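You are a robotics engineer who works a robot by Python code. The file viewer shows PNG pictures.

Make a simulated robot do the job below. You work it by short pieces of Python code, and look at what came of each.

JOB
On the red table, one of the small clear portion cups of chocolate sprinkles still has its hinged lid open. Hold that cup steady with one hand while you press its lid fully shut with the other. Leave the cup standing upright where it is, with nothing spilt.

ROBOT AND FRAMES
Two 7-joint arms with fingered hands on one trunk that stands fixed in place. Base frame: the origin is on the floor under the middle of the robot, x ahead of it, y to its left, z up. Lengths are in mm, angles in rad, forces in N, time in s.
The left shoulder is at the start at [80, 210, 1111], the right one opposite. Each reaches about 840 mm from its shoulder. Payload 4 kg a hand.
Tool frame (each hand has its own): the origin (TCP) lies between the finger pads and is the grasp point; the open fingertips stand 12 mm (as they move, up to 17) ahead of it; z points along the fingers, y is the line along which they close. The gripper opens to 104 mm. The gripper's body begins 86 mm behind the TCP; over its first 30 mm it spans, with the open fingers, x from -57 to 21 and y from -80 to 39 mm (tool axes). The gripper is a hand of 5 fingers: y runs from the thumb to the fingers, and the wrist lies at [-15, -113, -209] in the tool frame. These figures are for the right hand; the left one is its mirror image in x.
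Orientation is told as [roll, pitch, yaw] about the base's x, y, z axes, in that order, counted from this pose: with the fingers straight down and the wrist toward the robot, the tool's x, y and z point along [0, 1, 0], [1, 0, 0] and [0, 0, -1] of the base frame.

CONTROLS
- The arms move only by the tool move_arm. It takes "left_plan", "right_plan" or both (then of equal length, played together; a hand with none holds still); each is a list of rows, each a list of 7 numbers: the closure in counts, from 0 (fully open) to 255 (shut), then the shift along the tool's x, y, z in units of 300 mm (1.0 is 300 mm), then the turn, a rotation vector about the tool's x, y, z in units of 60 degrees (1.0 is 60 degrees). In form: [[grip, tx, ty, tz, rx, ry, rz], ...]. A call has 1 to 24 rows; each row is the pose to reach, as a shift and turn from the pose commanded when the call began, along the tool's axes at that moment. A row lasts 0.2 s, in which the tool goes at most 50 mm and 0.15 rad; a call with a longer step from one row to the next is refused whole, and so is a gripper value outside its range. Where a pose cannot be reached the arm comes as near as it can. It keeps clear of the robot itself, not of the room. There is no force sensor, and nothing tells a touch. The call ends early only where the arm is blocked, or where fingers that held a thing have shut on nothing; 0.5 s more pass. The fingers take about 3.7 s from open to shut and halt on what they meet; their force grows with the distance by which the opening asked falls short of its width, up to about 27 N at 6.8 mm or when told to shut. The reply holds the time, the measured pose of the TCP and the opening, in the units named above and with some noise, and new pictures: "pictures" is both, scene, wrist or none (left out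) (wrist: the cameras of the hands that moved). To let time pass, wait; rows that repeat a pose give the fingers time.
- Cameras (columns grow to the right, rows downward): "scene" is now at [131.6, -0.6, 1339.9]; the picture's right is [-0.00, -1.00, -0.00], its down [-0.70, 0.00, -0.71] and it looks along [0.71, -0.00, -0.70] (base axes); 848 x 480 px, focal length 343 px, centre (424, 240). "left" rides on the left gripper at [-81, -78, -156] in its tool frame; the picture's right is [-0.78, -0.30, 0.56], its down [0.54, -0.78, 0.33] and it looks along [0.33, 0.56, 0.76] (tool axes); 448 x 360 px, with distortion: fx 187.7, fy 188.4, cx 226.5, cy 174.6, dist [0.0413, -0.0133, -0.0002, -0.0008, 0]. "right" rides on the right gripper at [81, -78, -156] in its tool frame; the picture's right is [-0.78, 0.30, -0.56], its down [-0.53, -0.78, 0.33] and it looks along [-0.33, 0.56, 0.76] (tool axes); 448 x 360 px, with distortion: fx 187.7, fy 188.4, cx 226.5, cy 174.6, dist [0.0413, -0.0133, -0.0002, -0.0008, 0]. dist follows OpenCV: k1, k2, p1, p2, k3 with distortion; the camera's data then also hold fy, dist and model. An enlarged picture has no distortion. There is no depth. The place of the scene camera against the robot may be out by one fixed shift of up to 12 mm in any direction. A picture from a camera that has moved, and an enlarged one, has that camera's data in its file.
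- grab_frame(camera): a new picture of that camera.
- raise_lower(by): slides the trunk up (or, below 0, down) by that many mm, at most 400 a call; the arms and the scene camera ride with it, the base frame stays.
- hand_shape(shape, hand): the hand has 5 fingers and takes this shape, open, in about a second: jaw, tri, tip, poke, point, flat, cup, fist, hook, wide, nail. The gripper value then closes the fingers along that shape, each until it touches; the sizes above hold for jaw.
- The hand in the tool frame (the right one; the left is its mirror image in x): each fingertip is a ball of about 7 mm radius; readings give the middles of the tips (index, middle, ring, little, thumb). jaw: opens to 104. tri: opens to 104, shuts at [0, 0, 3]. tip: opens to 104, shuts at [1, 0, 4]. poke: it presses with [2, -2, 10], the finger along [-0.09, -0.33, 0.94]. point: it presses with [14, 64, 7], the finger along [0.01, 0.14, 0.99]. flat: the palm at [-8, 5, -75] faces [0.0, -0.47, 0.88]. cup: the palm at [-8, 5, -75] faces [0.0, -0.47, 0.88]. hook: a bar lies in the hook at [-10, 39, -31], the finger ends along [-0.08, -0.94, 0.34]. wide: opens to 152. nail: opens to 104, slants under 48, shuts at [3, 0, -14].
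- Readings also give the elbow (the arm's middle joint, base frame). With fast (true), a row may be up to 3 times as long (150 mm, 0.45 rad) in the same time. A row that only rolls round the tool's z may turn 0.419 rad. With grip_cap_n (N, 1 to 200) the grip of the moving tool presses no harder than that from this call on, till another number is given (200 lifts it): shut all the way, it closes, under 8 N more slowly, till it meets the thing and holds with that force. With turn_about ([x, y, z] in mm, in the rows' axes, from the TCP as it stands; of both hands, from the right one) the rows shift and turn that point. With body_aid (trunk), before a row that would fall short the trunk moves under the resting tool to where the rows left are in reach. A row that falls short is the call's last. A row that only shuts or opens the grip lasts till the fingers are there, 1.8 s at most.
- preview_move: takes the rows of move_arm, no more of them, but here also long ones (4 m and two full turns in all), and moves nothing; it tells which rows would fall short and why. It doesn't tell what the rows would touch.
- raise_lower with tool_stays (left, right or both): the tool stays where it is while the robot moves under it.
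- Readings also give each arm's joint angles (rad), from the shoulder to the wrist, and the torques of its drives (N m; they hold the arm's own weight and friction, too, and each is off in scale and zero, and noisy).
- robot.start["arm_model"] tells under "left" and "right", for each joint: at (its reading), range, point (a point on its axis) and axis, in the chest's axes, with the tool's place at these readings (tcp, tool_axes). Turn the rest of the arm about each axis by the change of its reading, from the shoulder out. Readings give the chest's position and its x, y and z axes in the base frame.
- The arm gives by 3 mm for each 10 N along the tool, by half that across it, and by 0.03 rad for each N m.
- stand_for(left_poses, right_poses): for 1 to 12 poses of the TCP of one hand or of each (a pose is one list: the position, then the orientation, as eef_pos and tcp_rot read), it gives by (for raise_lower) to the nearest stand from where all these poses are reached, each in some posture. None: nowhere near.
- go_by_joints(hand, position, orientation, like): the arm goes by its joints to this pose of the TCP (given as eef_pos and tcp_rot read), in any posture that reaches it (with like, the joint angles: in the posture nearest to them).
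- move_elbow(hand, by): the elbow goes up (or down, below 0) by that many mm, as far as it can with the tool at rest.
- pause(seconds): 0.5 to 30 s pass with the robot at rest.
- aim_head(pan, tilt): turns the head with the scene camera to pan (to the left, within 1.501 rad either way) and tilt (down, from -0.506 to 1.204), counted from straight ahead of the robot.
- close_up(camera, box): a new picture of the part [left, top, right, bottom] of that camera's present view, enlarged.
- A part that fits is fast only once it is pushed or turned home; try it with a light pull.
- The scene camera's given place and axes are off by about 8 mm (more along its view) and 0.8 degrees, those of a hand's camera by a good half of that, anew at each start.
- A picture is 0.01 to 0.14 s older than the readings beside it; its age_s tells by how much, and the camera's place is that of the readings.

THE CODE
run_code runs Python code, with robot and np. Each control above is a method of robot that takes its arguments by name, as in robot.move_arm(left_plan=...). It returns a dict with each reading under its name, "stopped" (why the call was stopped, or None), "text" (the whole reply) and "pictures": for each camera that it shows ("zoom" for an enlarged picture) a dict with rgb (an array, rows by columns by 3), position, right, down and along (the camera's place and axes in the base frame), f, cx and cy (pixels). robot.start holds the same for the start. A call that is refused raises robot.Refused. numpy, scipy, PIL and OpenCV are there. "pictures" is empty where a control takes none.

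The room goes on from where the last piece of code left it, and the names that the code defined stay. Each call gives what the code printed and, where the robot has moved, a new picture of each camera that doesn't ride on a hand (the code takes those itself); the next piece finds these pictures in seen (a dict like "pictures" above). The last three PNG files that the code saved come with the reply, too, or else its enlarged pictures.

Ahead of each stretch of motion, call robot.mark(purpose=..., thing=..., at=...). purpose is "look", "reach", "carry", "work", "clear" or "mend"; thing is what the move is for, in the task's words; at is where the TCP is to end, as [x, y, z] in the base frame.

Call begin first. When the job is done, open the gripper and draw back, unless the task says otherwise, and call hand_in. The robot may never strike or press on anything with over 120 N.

Request:
begin()

```text
The code runs in /workdir/runs/start0.
time: 0.0
left_eef_pos: [500.2, 172.9, 919.9]
left_tcp_rot: [-0.001, 0.001, 0.001]
left_gripper_width: 103.9
left_shape: jaw
left_fingertips: [[-6.1, 58.2, 3.2], [10.9, 59.3, 3.9], [27.9, 59.5, -0.2], [43.1, 56.5, -19.7], [0.5, -58.6, 2.0]]
left_joint angles: [-0.058, 0.663, -0.016, 1.939, -0.037, -1.957, 0.047]
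left_joint torques: [0.51, 9.31, -1.08, 2.38, 0.07, 1.18, 0.17]
left_elbow: [250.2, 200.3, 860.4]
right_eef_pos: [533.5, -299.7, 951.9]
right_tcp_rot: [0.0, 0.002, 0.0]
right_gripper_width: 103.9
right_shape: jaw
right_fingertips: [[6.4, 59.0, 2.4], [-11.4, 58.8, 4.6], [-27.9, 58.5, -0.4], [-42.9, 56.7, -18.6], [0.7, -58.8, 2.2]]
right_joint angles: [0.332, 0.843, -0.037, 1.74, 0.222, -1.948, -0.15]
right_joint torques: [-0.53, 11.68, 0.47, 4.23, 0.3, 1.1, 0.01]
right_elbow: [276.6, -278.0, 897.6]
trunk travel left (down, up): [-486.0, 354.0]
chest position: [3.0, 0.9, 1111.2]
chest axes: [[1.0, 0.0, -0.0027], [0.0, 1.0, 0.0004], [0.0027, -0.0004, 1.0]]
head pan, tilt: [0.0, 0.773]
at 0 s; pictures: scene
```

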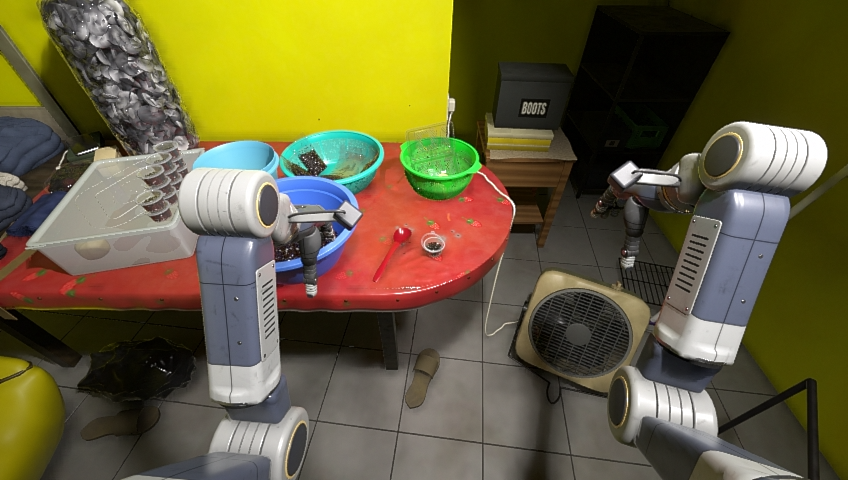

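```python
from PIL import Image
import json
def save(p,name):
    Image.fromarray(p['rgb']).save(name)
print(robot.start.keys())
print(robot.start['arm_model'])
r=robot.close_up(camera='scene', box=[385,205,485,275])
print(r['text'])
z1=r['pictures']['zoom']; save(z1,'z1.png')
print({k:v for k,v in z1.items() if k!='rgb'}, z1['rgb'].shape)
r=robot.grab_frame(camera='left'); L0=r['pictures']['left']; save(L0,'l0.png')
r=robot.grab_frame(camera='right'); R0=r['pictures']['right']; save(R0,'r0.png')
print({k:v for k,v in L0.items() if k!='rgb'})
print({k:v for k,v in R0.items() if k!='rgb'})
```

```text
dict_keys(['stopped', 'text', 'time', 'left_eef_pos', 'left_tcp_rot', 'left_gripper_width', 'left_shape', 'left_fingertips', 'left_joint angles', 'left_joint torques', 'left_elbow', 'right_eef_pos', 'right_tcp_rot', 'right_gripper_width', 'right_shape', 'right_fingertips', 'right_joint angles', 'right_joint torques', 'right_elbow', 'trunk travel left (down, up)', 'chest position', 'chest axes', 'head pan, tilt', 'pictures', 'arm_model'])
{'left': {'at': [-0.05742, 0.6641, -0.01588, 1.93976, -0.037, -1.95739, 0.04782], 'range': [[-1.8675, 1.8675], [-1.15192, 2.16421], [-2.56563, 2.56563], [0.03491, 2.56563], [-2.86234, 2.86234], [-2.00713, 2.00713], [-3.00197, 3.00197]], 'point': [[76.8, 210.5, 70.2], [77.0, 210.4, 0.2], [132.5, 207.2, -70.5], [246.5, 201.0, -247.9], [278.1, 197.8, -155.1], [381.8, 188.9, 20.4], [424.2, 188.9, -35.3]], 'axis': [[-0.0027, 0.0004, 1.0], [-0.0574, -0.9984, 0.0002], [-0.6175, 0.0357, 0.7858], [-0.0699, -0.9975, -0.0096], [-0.5081, 0.0439, -0.8602], [-0.0381, -0.9989, -0.0285], [-0.6054, 0.0003, 0.7959]], 'slides': [False, False, False, False, False, False, False], 'tcp': [496.2, 173.8, -188.3], 'tool_axes': [[0.0, 1.0, -0.0004], [1.0, 0.0, 0.0045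], [0.0045, -0.0004, -1.0]]}, 'right': {'at': [0.33214, 0.84387, -0.03613, 1.74027, 0.22148, -1.94779, -0.14975], 'range': [[-1.8675, 1.8675], [-1.15192, 2.16421], [-2.56563, 2.56563], [0.03491, 2.56563], [-2.86234, 2.86234], [-2.00713, 2.00713], [-3.00197, 3.00197]], 'point': [[76.8, -209.5, 70.4], [77.0, -209.6, 0.4], [140.7, -231.5, -59.2], [276.7, -279.1, -213.3], [309.4, -286.9, -121.3], [413.2, -315.2, 52.1], [455.6, -315.2, -3.7]], 'axis': [[0.0027, -0.0004, -1.0], [-0.3261, -0.9453, -0.0005], [0.7082, -0.2439, -0.6626], [-0.3032, -0.9525, 0.0265], [0.509, -0.1384, 0.8496], [-0.1189, -0.9888, -0.0899], [0.6053, -0.0004, -0.796]], 'slides': [False, False, False, False, False, False, False], 'tcp': [527.6, -300.3, -156.7], 'tool_axes': [[0.0002, 1.0, -0.0004], [1.0, -0.0002, 0.0044], [0.0044, -0.0004, -1.0]]}}
6.86 times; it has an f, cx and cy of its own
{'position': array([ 1.3160e+02, -6.0000e-01,  1.3399e+03]), 'right': array([-8.e-04, -1.e+00, -4.e-04]), 'down': array([-0.7004,  0.0009, -0.7138]), 'along': array([ 7.138e-01, -3.000e-04, -7.004e-01]), 'f': 2352.0, 'cx': 348.6, 'cy': 240.0, 'age_s': 0.105} (480, 848, 3)
{'position': array([ 424.4,   91.7, 1075.4]), 'right': array([-0.2964, -0.7758, -0.557 ]), 'down': array([-0.7765,  0.5353, -0.3324]), 'along': array([ 0.556 ,  0.3341, -0.7611]), 'f': 187.7, 'cx': 226.5, 'cy': 174.6, 'fy': 188.4, 'dist': array([ 0.0413, -0.0133, -0.0002, -0.0008,  0.    ]), 'model': 'radial', 'age_s': 0.109}
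{'position': array([ 456.5, -218.5, 1107.7]), 'right': array([ 0.2975, -0.776 ,  0.5562]), 'down': array([-0.7771, -0.5353, -0.3311]), 'along': array([ 0.5546, -0.3336, -0.7623]), 'f': 187.7, 'cx': 226.5, 'cy': 174.6, 'fy': 188.4, 'dist': array([ 0.0413, -0.0133, -0.0002, -0.0008,  0.    ]), 'model': 'radial', 'age_s': 0.115}
at 0 s; pictures: z1.png, l0.png, r0.png
```

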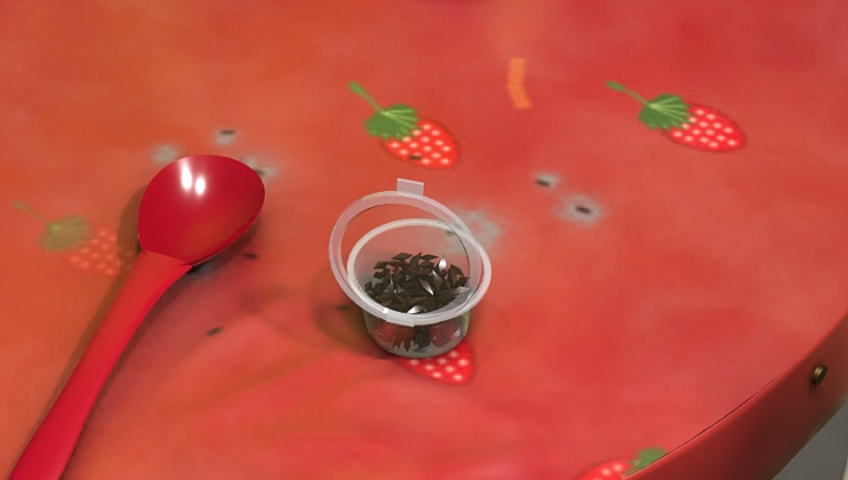

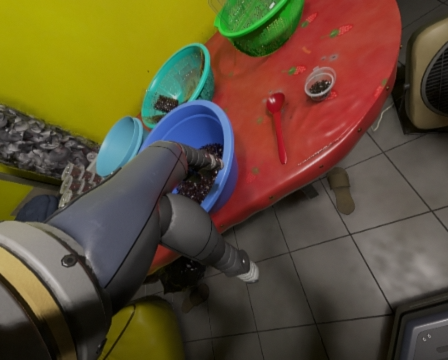

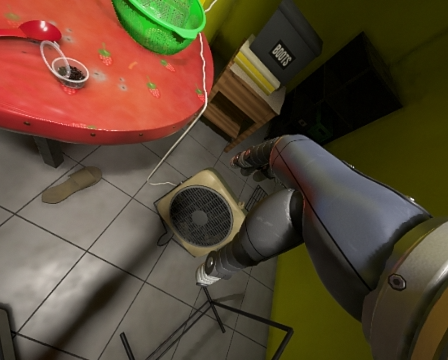

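```python
r=robot.close_up(camera='left', box=[283,53,357,113]); zl=r['pictures']['zoom']; save(zl,'zl.png'); print(r['text'])
r=robot.close_up(camera='right', box=[25,32,105,96]); zr=r['pictures']['zoom']; save(zr,'zr.png'); print(r['text'])
r=robot.close_up(camera='scene', box=[402,225,466,261]); zs=r['pictures']['zoom']; save(zs,'zs.png'); print(r['text'])
for z in (zl,zr,zs): print({k:v for k,v in z.items() if k!='rgb'}, z['rgb'].shape)
```

```text
6.08 times; it has an f, cx and cy of its own
5.75 times; it has an f, cx and cy of its own
13.25 times; it has an f, cx and cy of its own
{'position': array([ 424.4,   91.7, 1075.4]), 'right': array([-0.2964, -0.7758, -0.557 ]), 'down': array([-0.7765,  0.5353, -0.3324]), 'along': array([ 0.556 ,  0.3341, -0.7611]), 'f': 1141.6, 'cx': -335.1, 'cy': 724.5, 'age_s': 0.109} (358, 448, 3)
{'position': array([ 456.5, -218.5, 1107.7]), 'right': array([ 0.2975, -0.776 ,  0.5562]), 'down': array([-0.7771, -0.5353, -0.3311]), 'along': array([ 0.5546, -0.3336, -0.7623]), 'f': 1079.4, 'cx': 1123.8, 'cy': 794.0, 'age_s': 0.115} (358, 448, 3)
{'position': array([ 1.3160e+02, -6.0000e-01,  1.3399e+03]), 'right': array([-8.e-04, -1.e+00, -4.e-04]), 'down': array([-0.7004,  0.0009, -0.7138]), 'along': array([ 7.138e-01, -3.000e-04, -7.004e-01]), 'f': 4544.8, 'cx': 291.5, 'cy': 200.2, 'age_s': 0.105} (480, 848, 3)
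at 0 s; pictures: zl.png, zr.png, zs.png
```

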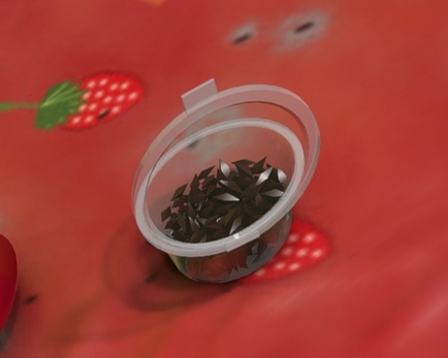

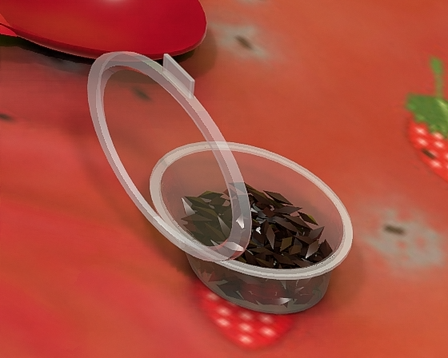

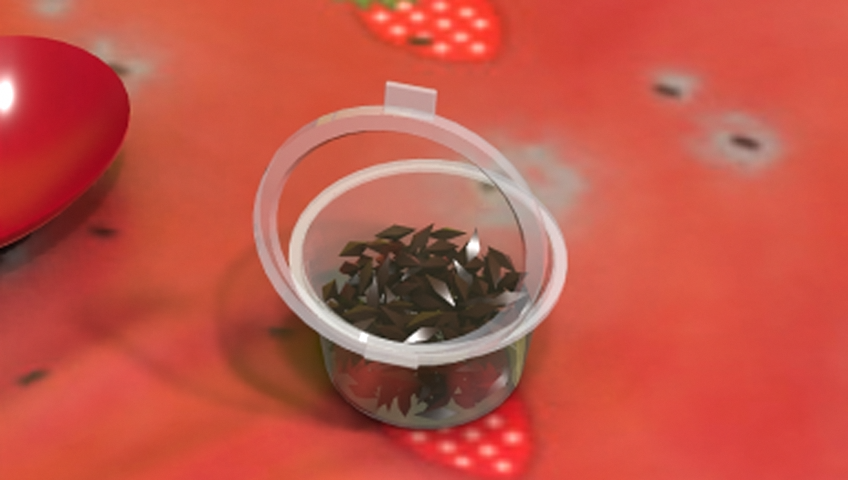

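```python
import cv2
def ray(p,u,v):
    if 'dist' in p:
        K=np.array([[p['f'],0,p['cx']],[0,p['fy'],p['cy']],[0,0,1.]])
        x,y=cv2.undistortPoints(np.array([[[u,v]]],float),K,np.array(p['dist']))[0,0]
    else:
        x=(u-p['cx'])/p['f']; y=(v-p['cy'])/p['f']
    d=np.array(p['along'])+x*np.array(p['right'])+y*np.array(p['down'])
    return np.array(p['position'],float), d/np.linalg.norm(d)
def tri(*obs):
    A=np.zeros((3,3));b=np.zeros(3);rs=[]
    for p,u,v in obs:
        o,d=ray(p,u,v); M=np.eye(3)-np.outer(d,d); A+=M;b+=M@o; rs.append((o,M))
    X=np.linalg.solve(A,b)
    return X.round(1),[round(float(np.linalg.norm(M@(X-o))),1) for o,M in rs]
def proj(p,X):
    X=np.atleast_2d(X)-np.array(p['position'])
    c=np.stack([X@np.array(p['right']),X@np.array(p['down']),X@np.array(p['along'])],1)
    if 'dist' in p:
        K=np.array([[p['f'],0,p['cx']],[0,p['fy'],p['cy']],[0,0,1.]])
        return cv2.projectPoints(c,np.zeros(3),np.zeros(3),K,np.array(p['dist']))[0][:,0]
    return np.stack([p['cx']+p['f']*c[:,0]/c[:,2],p['cy']+p['f']*c[:,1]/c[:,2]],1)
def onz(p,u,v,z):
    o,d=ray(p,u,v); return o+d*(z-o[2])/d[2]
print('tab L',tri((zs,387,82),(zl,182,95),(zr,165,54)))
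print('tab R',tri((zs,437,90),(zl,214,78),(zr,195,80)))
print('spot',tri((zs,744,142),(zl,304,27),(zr,396,231)))
print('spot2',tri((zs,668,91),(zl,241,38)))
print('hinge',tri((zs,391,357),(zl,222,248),(zr,198,250)))
for n,z in (('zl',zl),('zr',zr)):
    Image.fromarray(z['rgb']).resize((1344,1074),Image.BICUBIC).save(n+'3.png')
```

```text
tab L (array([695. , -11.9, 812.1]), [5.7, 4.2, 2.2])
tab R (array([693.7, -20.2, 811.5]), [5.7, 4.2, 2.0])
spot (array([716. , -65. , 780.5]), [16.3, 11.6, 5.9])
spot2 (array([817. , -78.6, 697.8]), [0.8, 0.8])
hinge (array([696.8, -13.1, 742. ]), [6.2, 5.2, 4.0])
at 0 s; pictures: zl3.png, zr3.png
```

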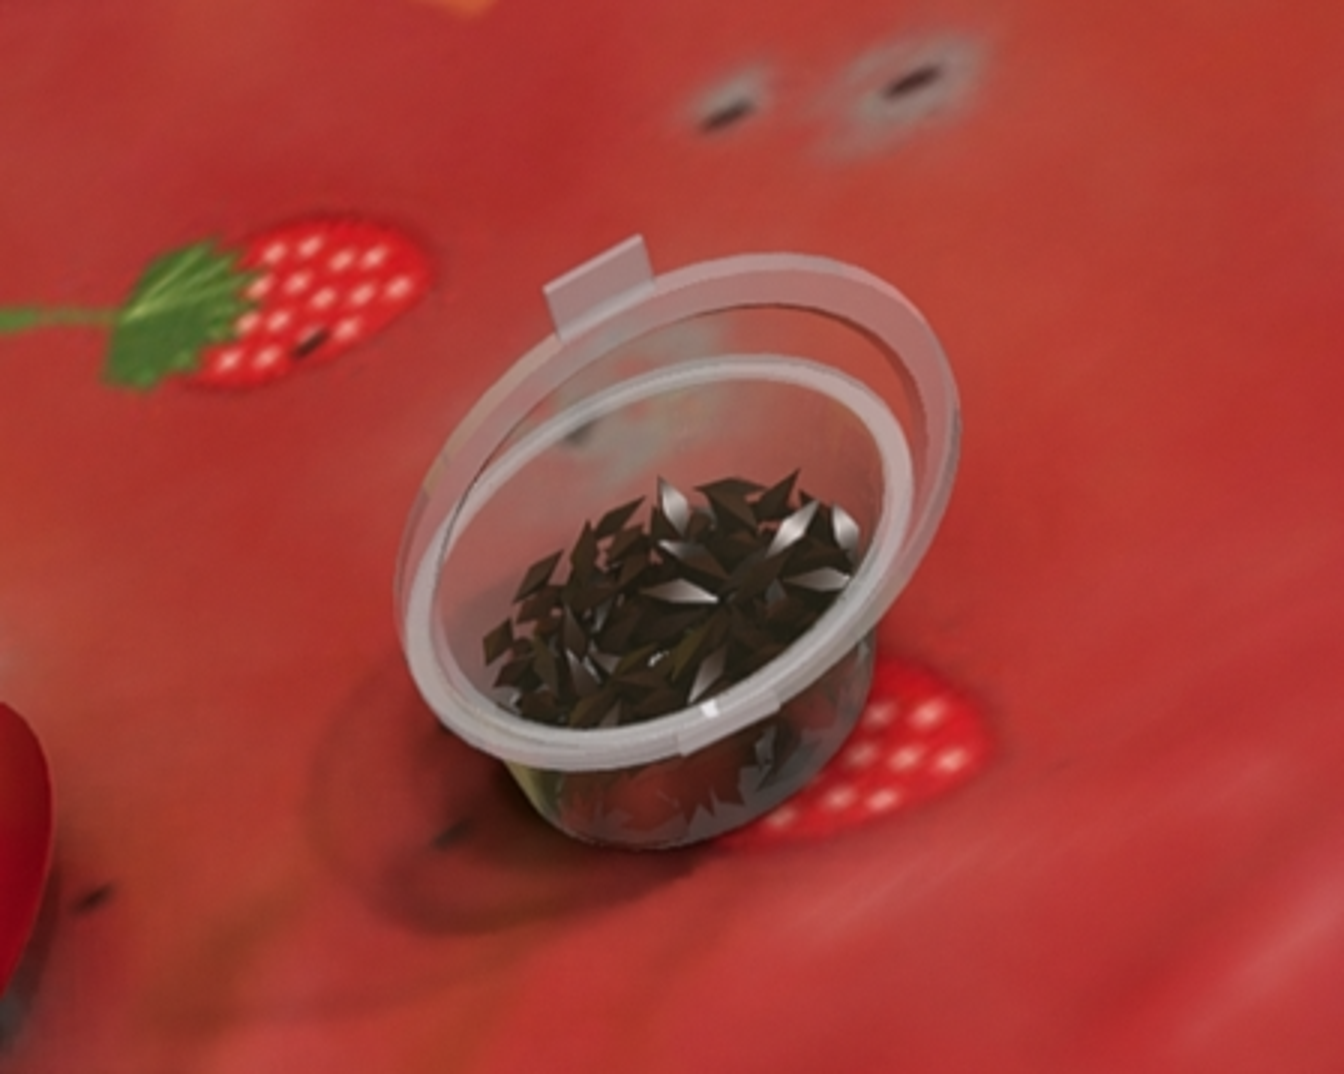

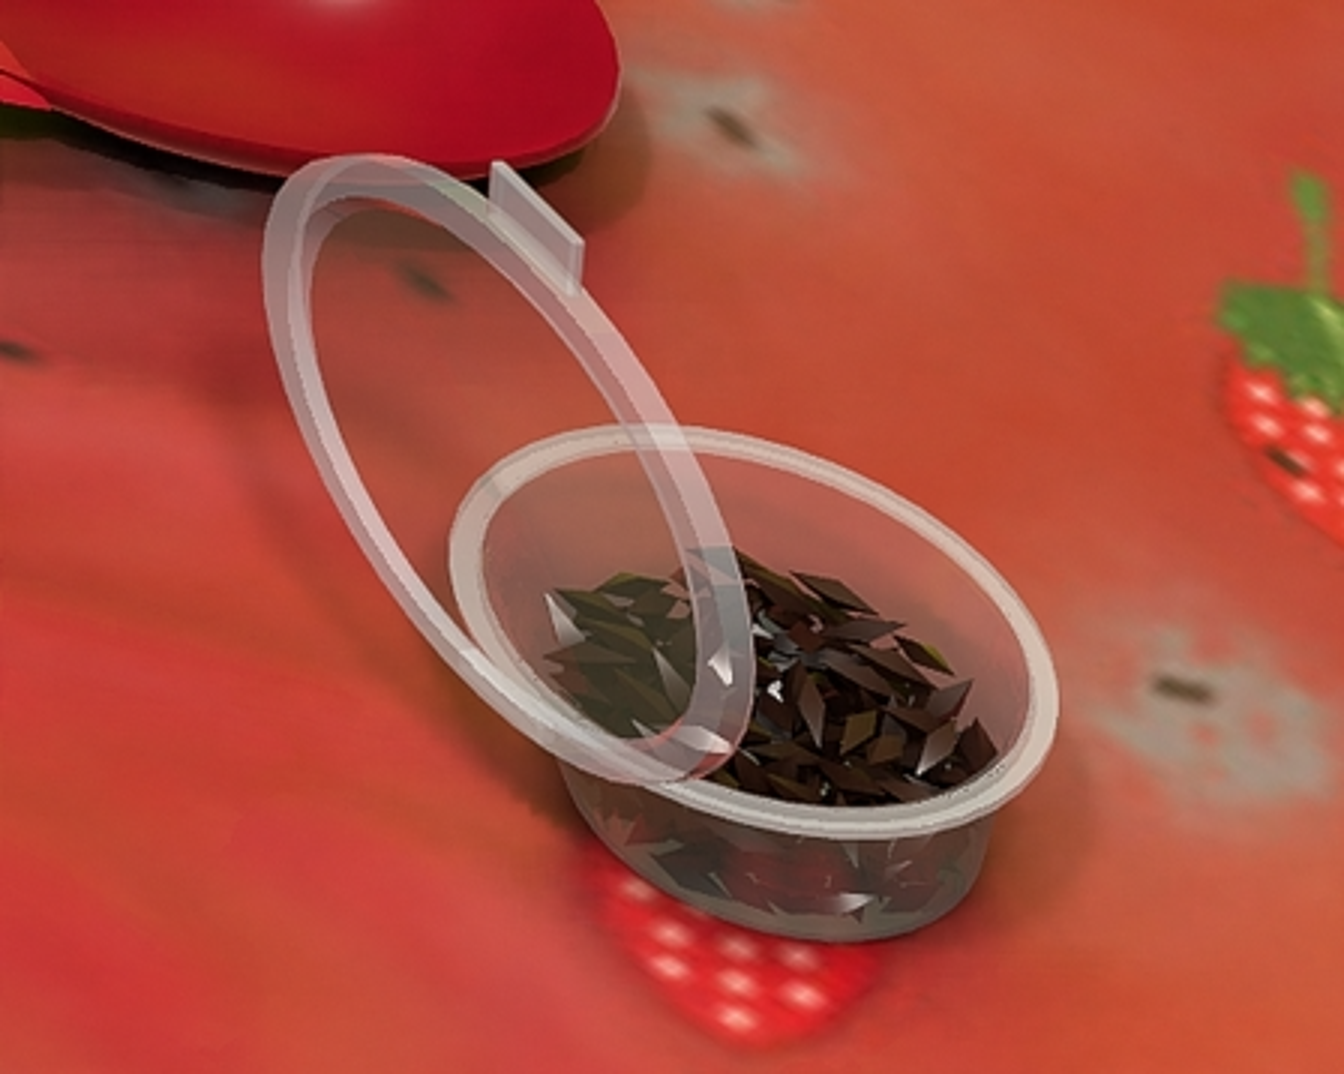

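```python
r=robot.close_up(camera='scene', box=[350,180,530,300]); ws=r['pictures']['zoom']; print(r['text'])
r=robot.close_up(camera='left', box=[245,5,405,135]); wl=r['pictures']['zoom']; print(r['text'])
r=robot.close_up(camera='right', box=[0,0,180,145]); wr=r['pictures']['zoom']; print(r['text'])
def big(p,name,s):
    im=Image.fromarray(p['rgb']); im.resize((int(im.width*s),int(im.height*s)),Image.BICUBIC).save(name)
big(ws,'ws.png',2);big(wl,'wl.png',3);big(wr,'wr.png',3)
```

```text
4.00 times; it has an f, cx and cy of its own
2.83 times; it has an f, cx and cy of its own
2.54 times; it has an f, cx and cy of its own
at 0 s; pictures: ws.png, wl.png, wr.png
```

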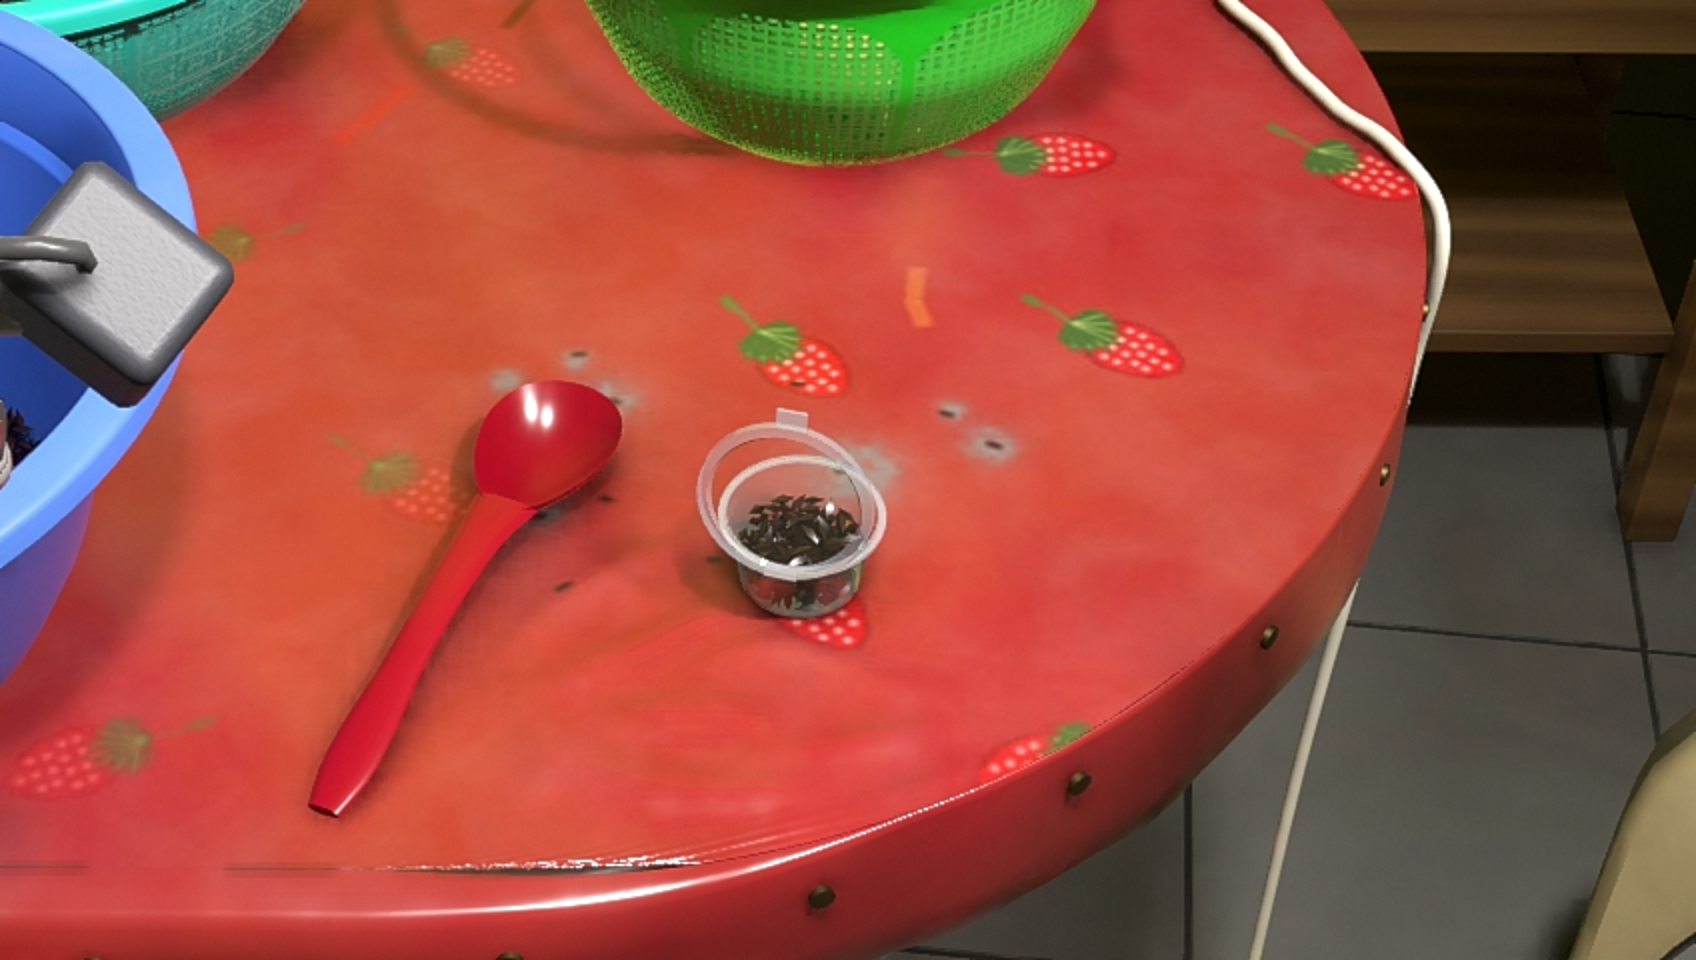

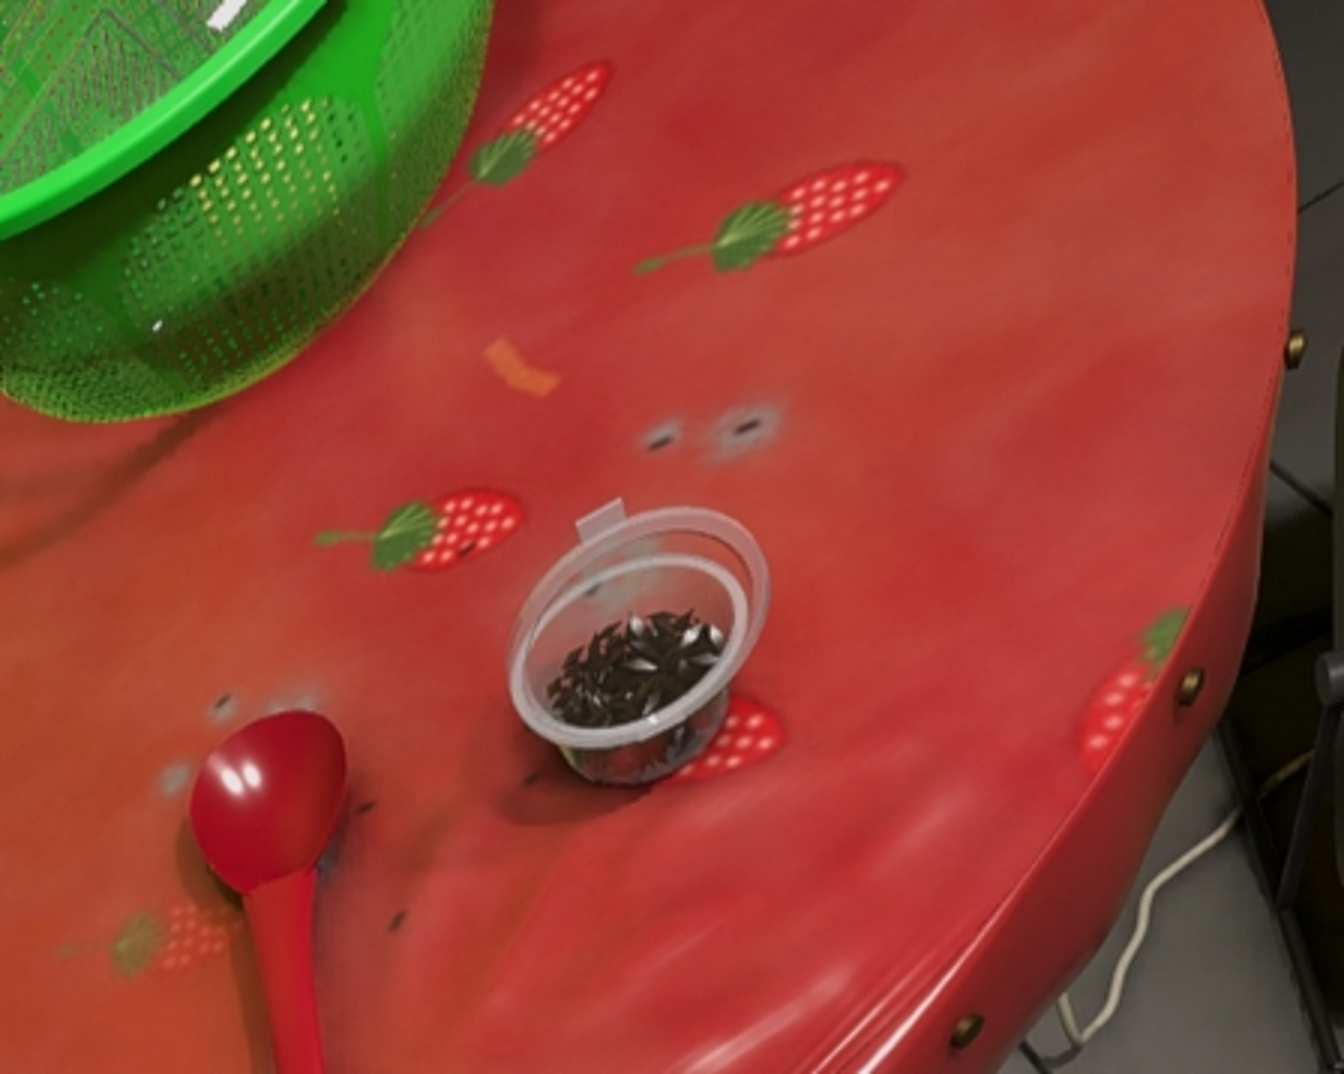

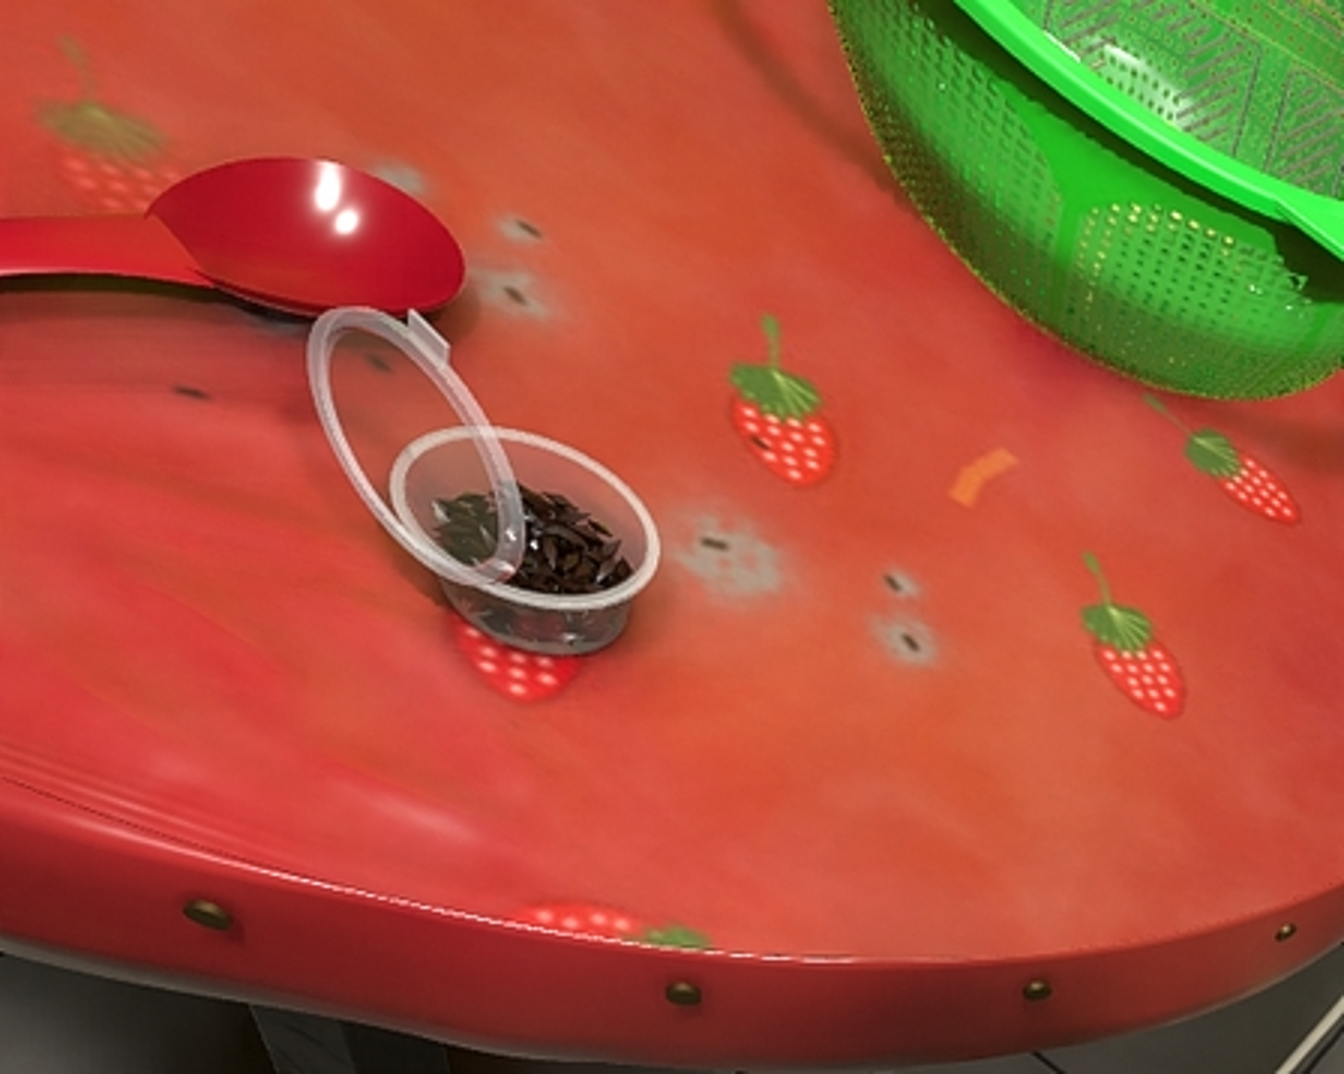

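```python
from scipy.optimize import least_squares
from scipy.spatial.transform import Rotation as Ro
def s2(u,v): return ((u+.5)/2-.5,(v+.5)/2-.5)
def s3(u,v): return ((u+.5)/3-.5,(v+.5)/3-.5)
raw={'A':((992,445),(747,427),(909,642)),'B':((948,412),(659,441),(896,583)),'C':((798,383),(467,549),(759,443)),
'D':((578,354),(223,702),(527,229)),'E':((606,498),(365,807),(378,363)),'F':((563,586),(397,920),(191,392)),
'G':((840,470),(592,591),(714,543)),'H':((727,300),(322,539),(770,322)),'I':((1028,299),(643,268),(1091,560)),
'j':((821,896),(966,1030),(207,913)),'k':((1078,783),(1190,686),(683,992)),'l':((1269,636),(1296,347),(1036,989))}
obs=[]
for k,(a,b,c) in raw.items():
    obs+=[(k,'s',ws,s2(*a)),(k,'l',wl,s3(*b)),(k,'r',wr,s3(*c))]
obs+=[('t1','s',zs,(387,82)),('t1','l',zl,s3(544,288)),('t1','r',zr,s3(497,162)),('t2','s',zs,(437,90)),('t2','l',zl,s3(640,235)),('t2','r',zr,s3(583,240))]
def corr(p,c):
    # c: shift(3) and rotvec(3) in camera axes
    Rm=np.stack([p['right'],p['down'],p['along']],1)
    q=dict(p); q['position']=np.array(p['position'])+Rm@c[:3]
    R2=Rm@Ro.from_rotvec(c[3:]).as_matrix()
    q['right'],q['down'],q['along']=R2.T
    return q
def bundle(obs,extra=None):
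    names=sorted({o[0] for o in obs})
    X0=[tri(*[(o[2],*o[3]) for o in obs if o[0]==n])[0] for n in names]
    x0=np.r_[np.zeros(18),710,np.ravel(X0)]
    ci={'s':0,'l':1,'r':2}
    def f(x):
        C=x[:18].reshape(3,6); zt=x[18]; X=x[19:].reshape(-1,3); res=[]
        for n,c,p,uv in obs:
            res+=list((proj(corr(p,C[ci[c]]),X[names.index(n)])[0]-uv)/p['f']/0.001)
        for i,n in enumerate(names):
            if n[0].isupper(): res.append((X[i,2]-zt)/0.3)
        res+=list(C[0,:3]/7)+list(C[0,3:]/0.009)+list(C[1,:3]/3)+list(C[1,3:]/0.006)+list(C[2,:3]/3)+list(C[2,3:]/0.006)
        if extra: res+=list(extra(C))
        return np.array(res)
    s=least_squares(f,x0,x_scale='jac')
    cov=np.linalg.inv(s.jac.T@s.jac); sd=np.sqrt(np.diag(cov))
    C=s.x[:18].reshape(3,6)
    print('cost',s.cost,'table',s.x[18],sd[18]); print(C.round(4))
    P={n:s.x[19+3*i:22+3*i] for i,n in enumerate(names)}
    for i,n in enumerate(names): print(n,P[n].round(1),sd[19+3*i:22+3*i].round(1))
    print(np.abs(s.fun[:2*len(obs)]).max())
    return C,s.x[18],P
np.set_printoptions(suppress=True,linewidth=150)
C,zt,P=bundle(obs)
```

```text
cost 11.193471179347242 table 723.8378408246996 5.640200067840254
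[[-5.7142  3.4458  2.8916  0.002   0.0001 -0.014 ]
 [-1.8252 -0.7477 -3.0906 -0.0028  0.0054 -0.0026]
 [-0.5557  0.9652  2.8408  0.003   0.0067  0.0065]]
A [775.1 -83.3 724. ] [5.7 2.7 5.6]
B [790.9 -69.4 723.8] [5.9 2.7 5.6]
C [803.5 -20.4 723.8] [6.1 2.7 5.6]
D [816.4  52.7 723.9] [6.3 3.1 5.7]
E [748.5  41.  723.8] [5.4 2.9 5.6]
F [709.5  52.7 724.1] [4.9 2.9 5.6]
G [763.1 -33.7 723.6] [5.6 2.6 5.6]
H [845.4   3.7 723.8] [6.7 2.9 5.7]
I [848.5 -99.8 723.8] [6.8 2.9 5.7]
j [607.4 -25.3 705.4] [3.7 2.5 5.6]
k [ 650.  -102.   705.9] [4.2 2.5 5.6]
l [ 708.  -165.9  707.8] [4.9 2.9 5.8]
t1 [700.3 -10.9 807.4] [4.4 2.5 4.4]
t2 [698.5 -19.4 807.3] [4.4 2.5 4.4]
1.523468945384534
at 0 s; pictures: none, as the robot has not moved
```

```python
r=robot.close_up(camera='scene', box=[290,270,640,480]); fs=r['pictures']['zoom']; print(r['text'])
r=robot.close_up(camera='left', box=[200,130,448,340]); fl=r['pictures']['zoom']; print(r['text'])
r=robot.close_up(camera='right', box=[0,130,250,340]); fr=r['pictures']['zoom']; print(r['text'])
def ortho(p,z,xr,yr,res):
    xs=np.arange(xr[1],xr[0],-res); ys=np.arange(yr[1],yr[0],-res)
    Y,X=np.meshgrid(ys,xs)
    uv=proj(p,np.stack([X.ravel(),Y.ravel(),np.full(X.size,z)],1)).astype(np.float32)
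    return cv2.remap(p['rgb'],uv[:,0].reshape(X.shape),uv[:,1].reshape(X.shape),cv2.INTER_CUBIC)
for n,p,c in (('os',fs,C[0]),('ol',fl,C[1]),('or',fr,C[2])):
    Image.fromarray(ortho(corr(p,c),0,(300,1400),(-700,500),1.0)).save(n+'.png')
```

```text
2.29 times; it has an f, cx and cy of its own
1.75 times; it has an f, cx and cy of its own
1.75 times; it has an f, cx and cy of its own
at 0 s; pictures: os.png, ol.png, or.png
```

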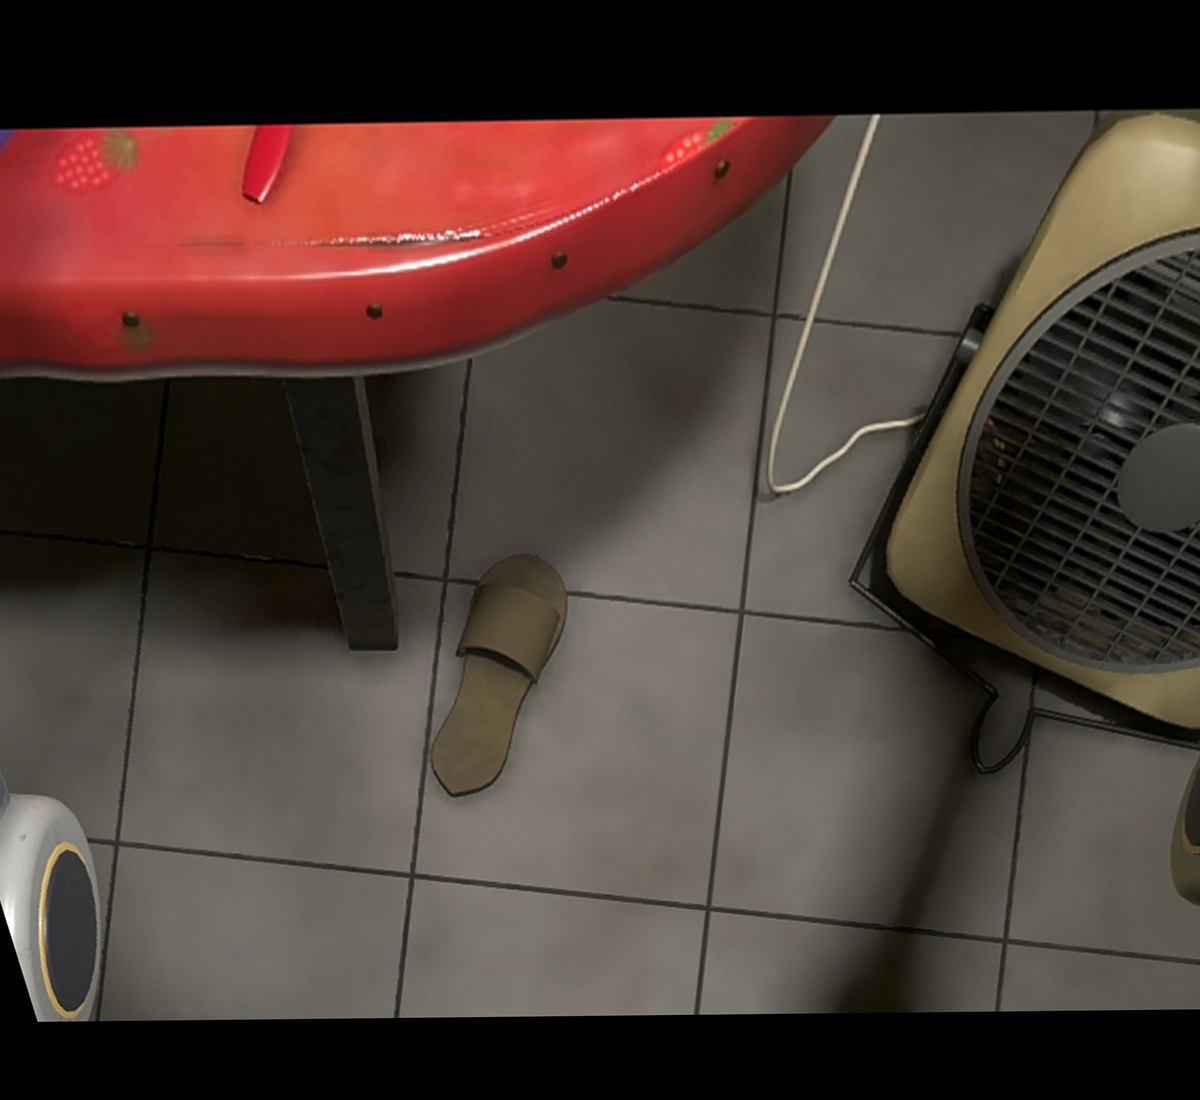

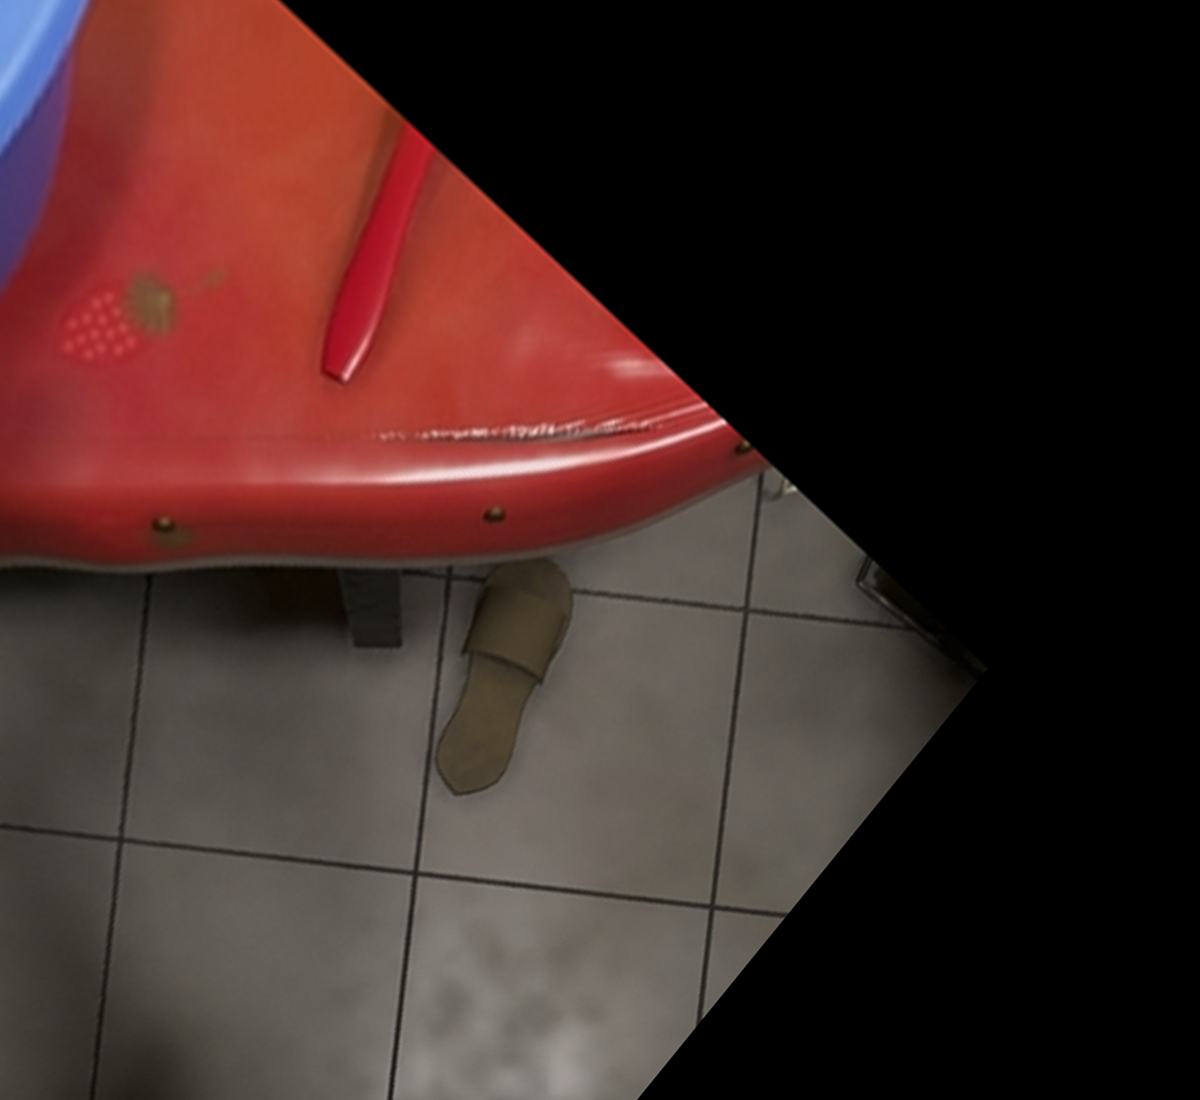

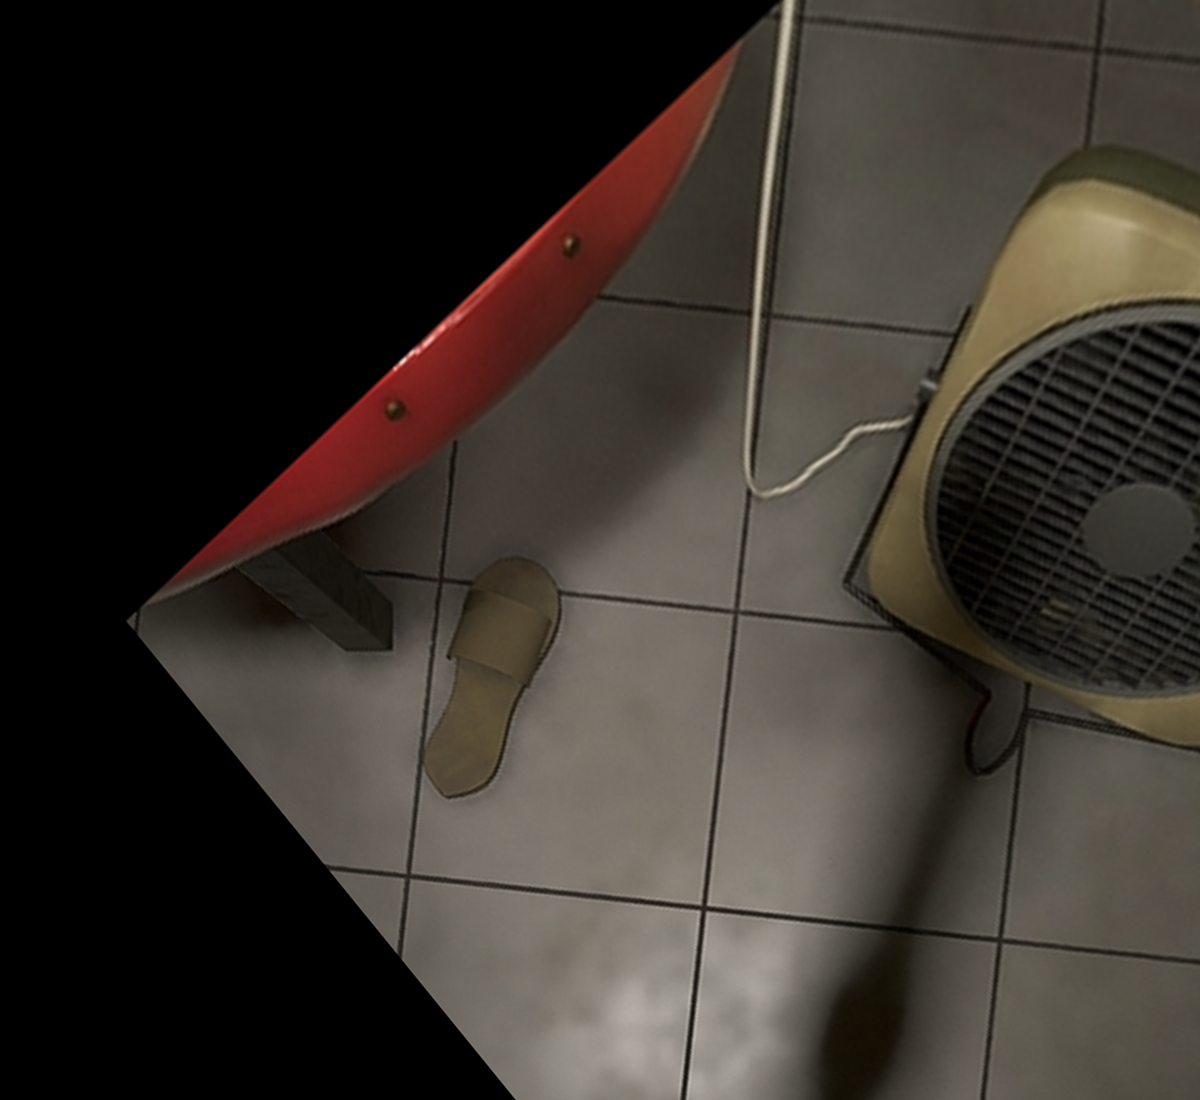

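```python
fraw={'_a':((413,875),(416,873),(408,876)),'_b':((709,908),(713,906),(704,908)),'_c':((742,611),(746,609),(737,611)),'_d':((445,579),(449,577),(441,579)),
'_e':((118,843),(121,839),None),'_f':((1005,941),None,(1001,940))}
obs2=list(obs)
for k,t in fraw.items():
    for (c,p,cc),q in zip((('s',fs,C[0]),('l',fl,C[1]),('r',fr,C[2])),t):
        if q: obs2.append((k,c,p,tuple(proj(corr(p,cc),np.array([1400-q[1],500-q[0],0.]))[0])))
def bundle(obs,extra=None):
    names=sorted({o[0] for o in obs})
    X0=[tri(*[(o[2],*o[3]) for o in obs if o[0]==n])[0] for n in names]
    x0=np.r_[np.zeros(18),710,np.ravel(X0)]
    ci={'s':0,'l':1,'r':2}
    def f(x):
        C=x[:18].reshape(3,6); zt=x[18]; X=x[19:].reshape(-1,3); res=[]
        for n,c,p,uv in obs:
            res+=list((proj(corr(p,C[ci[c]]),X[names.index(n)])[0]-uv)/p['f']/0.001)
        for i,n in enumerate(names):
            if n[0].isupper(): res.append((X[i,2]-zt)/0.3)
            if n[0]=='_': res.append(X[i,2]/1.0)
        res+=list(C[0,:3]/7)+list(C[0,3:]/0.009)+list(C[1,:3]/3)+list(C[1,3:]/0.006)+list(C[2,:3]/3)+list(C[2,3:]/0.006)
        if extra: res+=list(extra(C))
        return np.array(res)
    s=least_squares(f,x0,x_scale='jac')
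    cov=np.linalg.inv(s.jac.T@s.jac); sd=np.sqrt(np.diag(cov))
    C=s.x[:18].reshape(3,6)
    print('cost',s.cost,'table',s.x[18],sd[18]); print(C.round(4))
    P={n:s.x[19+3*i:22+3*i] for i,n in enumerate(names)}
    for i,n in enumerate(names): print(n,P[n].round(1),sd[19+3*i:22+3*i].round(1))
    print(np.abs(s.fun[:2*len(obs)]).max())
    return C,s.x[18],P
C,zt,P=bundle(obs2)
```

```text
cost 15.017849907681203 table 718.9649336517764 2.7026414618134655
[[-6.2716  7.2209  1.6784  0.0064 -0.0001 -0.0139]
 [-2.2366 -1.1998 -3.0593 -0.0052  0.0021 -0.0019]
 [-0.4547  1.0027  3.1172  0.0028  0.0106  0.0068]]
A [780.3 -83.4 719.1] [3.1 2.7 2.7]
B [796.3 -69.3 718.9] [3.2 2.7 2.7]
C [809.1 -19.8 719. ] [3.3 2.7 2.7]
D [822.3  54.2 719. ] [3.4 2.8 2.7]
E [753.4  42.3 718.9] [3.1 2.7 2.7]
F [713.9  54.1 719.2] [2.9 2.6 2.7]
G [768.2 -33.3 718.8] [3.1 2.6 2.7]
H [851.7   4.6 718.9] [3.5 2.8 2.7]
I [ 854.8 -100.1  718.9] [3.5 2.8 2.7]
_a [527.   88.2   0.1] [4.3 3.8 1. ]
_b [ 494.3 -208.     0.3] [4.2 3.8 1. ]
_c [ 791.5 -241.     0. ] [4.6 4.  1. ]
_d [823.8  55.4  -0.2] [4.7 4.  1. ]
_e [560.3 383.5  -0.1] [4.5 4.2 1. ]
_f [ 461.7 -504.4   -0.1] [4.4 4.2 1. ]
j [610.3 -24.9 700.8] [2.6 2.4 2.7]
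k [ 653.3 -102.4  701.2] [2.7 2.5 2.7]
l [ 712.3 -167.   702.8] [2.9 2.6 2.6]
t1 [703.8 -10.4 804.3] [2.9 2.4 2.5]
t2 [701.9 -19.  804.3] [2.8 2.4 2.5]
1.487072592123139
at 0 s; pictures: none, as the robot has not moved
```

```python
Zs,Zl,Zr=corr(zs,C[0]),corr(zl,C[1]),corr(zr,C[2])
rim=[(Zr,[s3(*q) for q in [(448,560),(470,490),(540,440),(620,423),(720,428),(830,458),(940,520),(1020,600),(1058,700),(1040,770),(970,823),(870,838),(760,825)]]),
(Zl,[s3(*q) for q in [(406,620),(430,555),(480,480),(560,410),(660,365),(760,353),(850,378),(900,440),(914,490)]]),
(Zs,[(290,262),(305,215),(350,177),(430,158),(500,172),(550,212),(567,262),(550,315),(500,350)])]
def fitc(data,x0,zfix=None):
    def f(x):
        z=x[2] if zfix is None else zfix
        return [np.linalg.norm(onz(p,u,v,z)[:2]-x[:2])-x[3] for p,l in data for u,v in l]+[0.001*(x[2]-z)]
    s=least_squares(f,x0); return s.x, np.std(s.fun)
rimc,e=fitc(rim,[730,-20,750,25]); print('rim',rimc,e)
base=[(Zr,[s3(*q) for q in [(620,865),(700,915),(820,942),(920,930),(975,885)]]),(Zl,[s3(*q) for q in [(545,815),(600,845),(660,850),(750,825),(830,765)]]),(Zs,[(360,412),(420,428),(480,418),(515,385)])]
print('base',fitc(base,[730,-20,720,20]),fitc(base,[730,-20,720,20],zt))
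print('hinge corners',tri((Zs,364,357),(Zl,*s3(682,755))),tri((Zs,418,367),(Zl,*s3(780,708))))
lid=[(Zr,[s3(*q) for q in [(263,260),(285,180),(350,153),(430,168),(600,320),(680,440),(735,560),(753,680),(730,755),(660,782),(580,768),(480,695),(380,570),(300,420)]]),
(Zl,[s3(*q) for q in [(394,590),(420,490),(480,395),(720,257),(800,253),(890,285),(945,355),(961,430),(940,530),(880,625)]]),
(Zs,[(254,220),(270,160),(320,118),(480,135),(530,190),(275,290),(320,335)])]
def lidpts(x,n=240):
    c=x[:3]; yaw,ang,R,t=x[3:7]
    d=np.array([np.cos(yaw),np.sin(yaw),0]); h=np.array([-np.sin(yaw),np.cos(yaw),0]); up=np.array([0,0,1.])
    e=d*np.cos(ang)+up*np.sin(ang); nn=-d*np.sin(ang)+up*np.cos(ang)
    a=np.linspace(0,2*np.pi,n)[:,None]
    c0=c+R*(np.cos(a)*e+np.sin(a)*h)
    return np.r_[c0+nn*t/2,c0-nn*t/2]
def f(x):
    res=[]
    for p,l in lid:
        uv=proj(p,lidpts(x)); 
        from scipy.spatial import ConvexHull
        eq=ConvexHull(uv).equations
        sc=np.linalg.norm(p['position']-x[:3])/p['f']
        for u,v in l: res.append((eq@[u,v,1]).max()*sc)
    return res
s=least_squares(f,[704,-15,775,-0.2,1.6,26,4],diff_step=1e-4); lidx=s.x; print('lid',lidx,np.degrees(lidx[3:5]),np.std(s.fun))
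```

```text
rim [720.25129404 -19.70258086 745.73262767  25.8851347 ] 0.45592603739319143
base (array([719.92067526, -19.56540271, 719.55154913,  18.79416639]), np.float64(0.22743379249600357)) (array([720.17278767, -19.56039009, 718.96493365,  18.58635879]), np.float64(0.23858024298440755))
hinge corners (array([694.8,  -7.8, 745.1]), [0.1, 0.1]) (array([692.4, -17.4, 745.2]), [0.2, 0.2])
lid [697.08605733 -13.37549432 773.41482458  -0.26967728   1.41947501  26.3359872    3.47956626] [-15.4513702   81.32992695] 0.2600146228436158
at 0 s; pictures: none, as the robot has not moved
```

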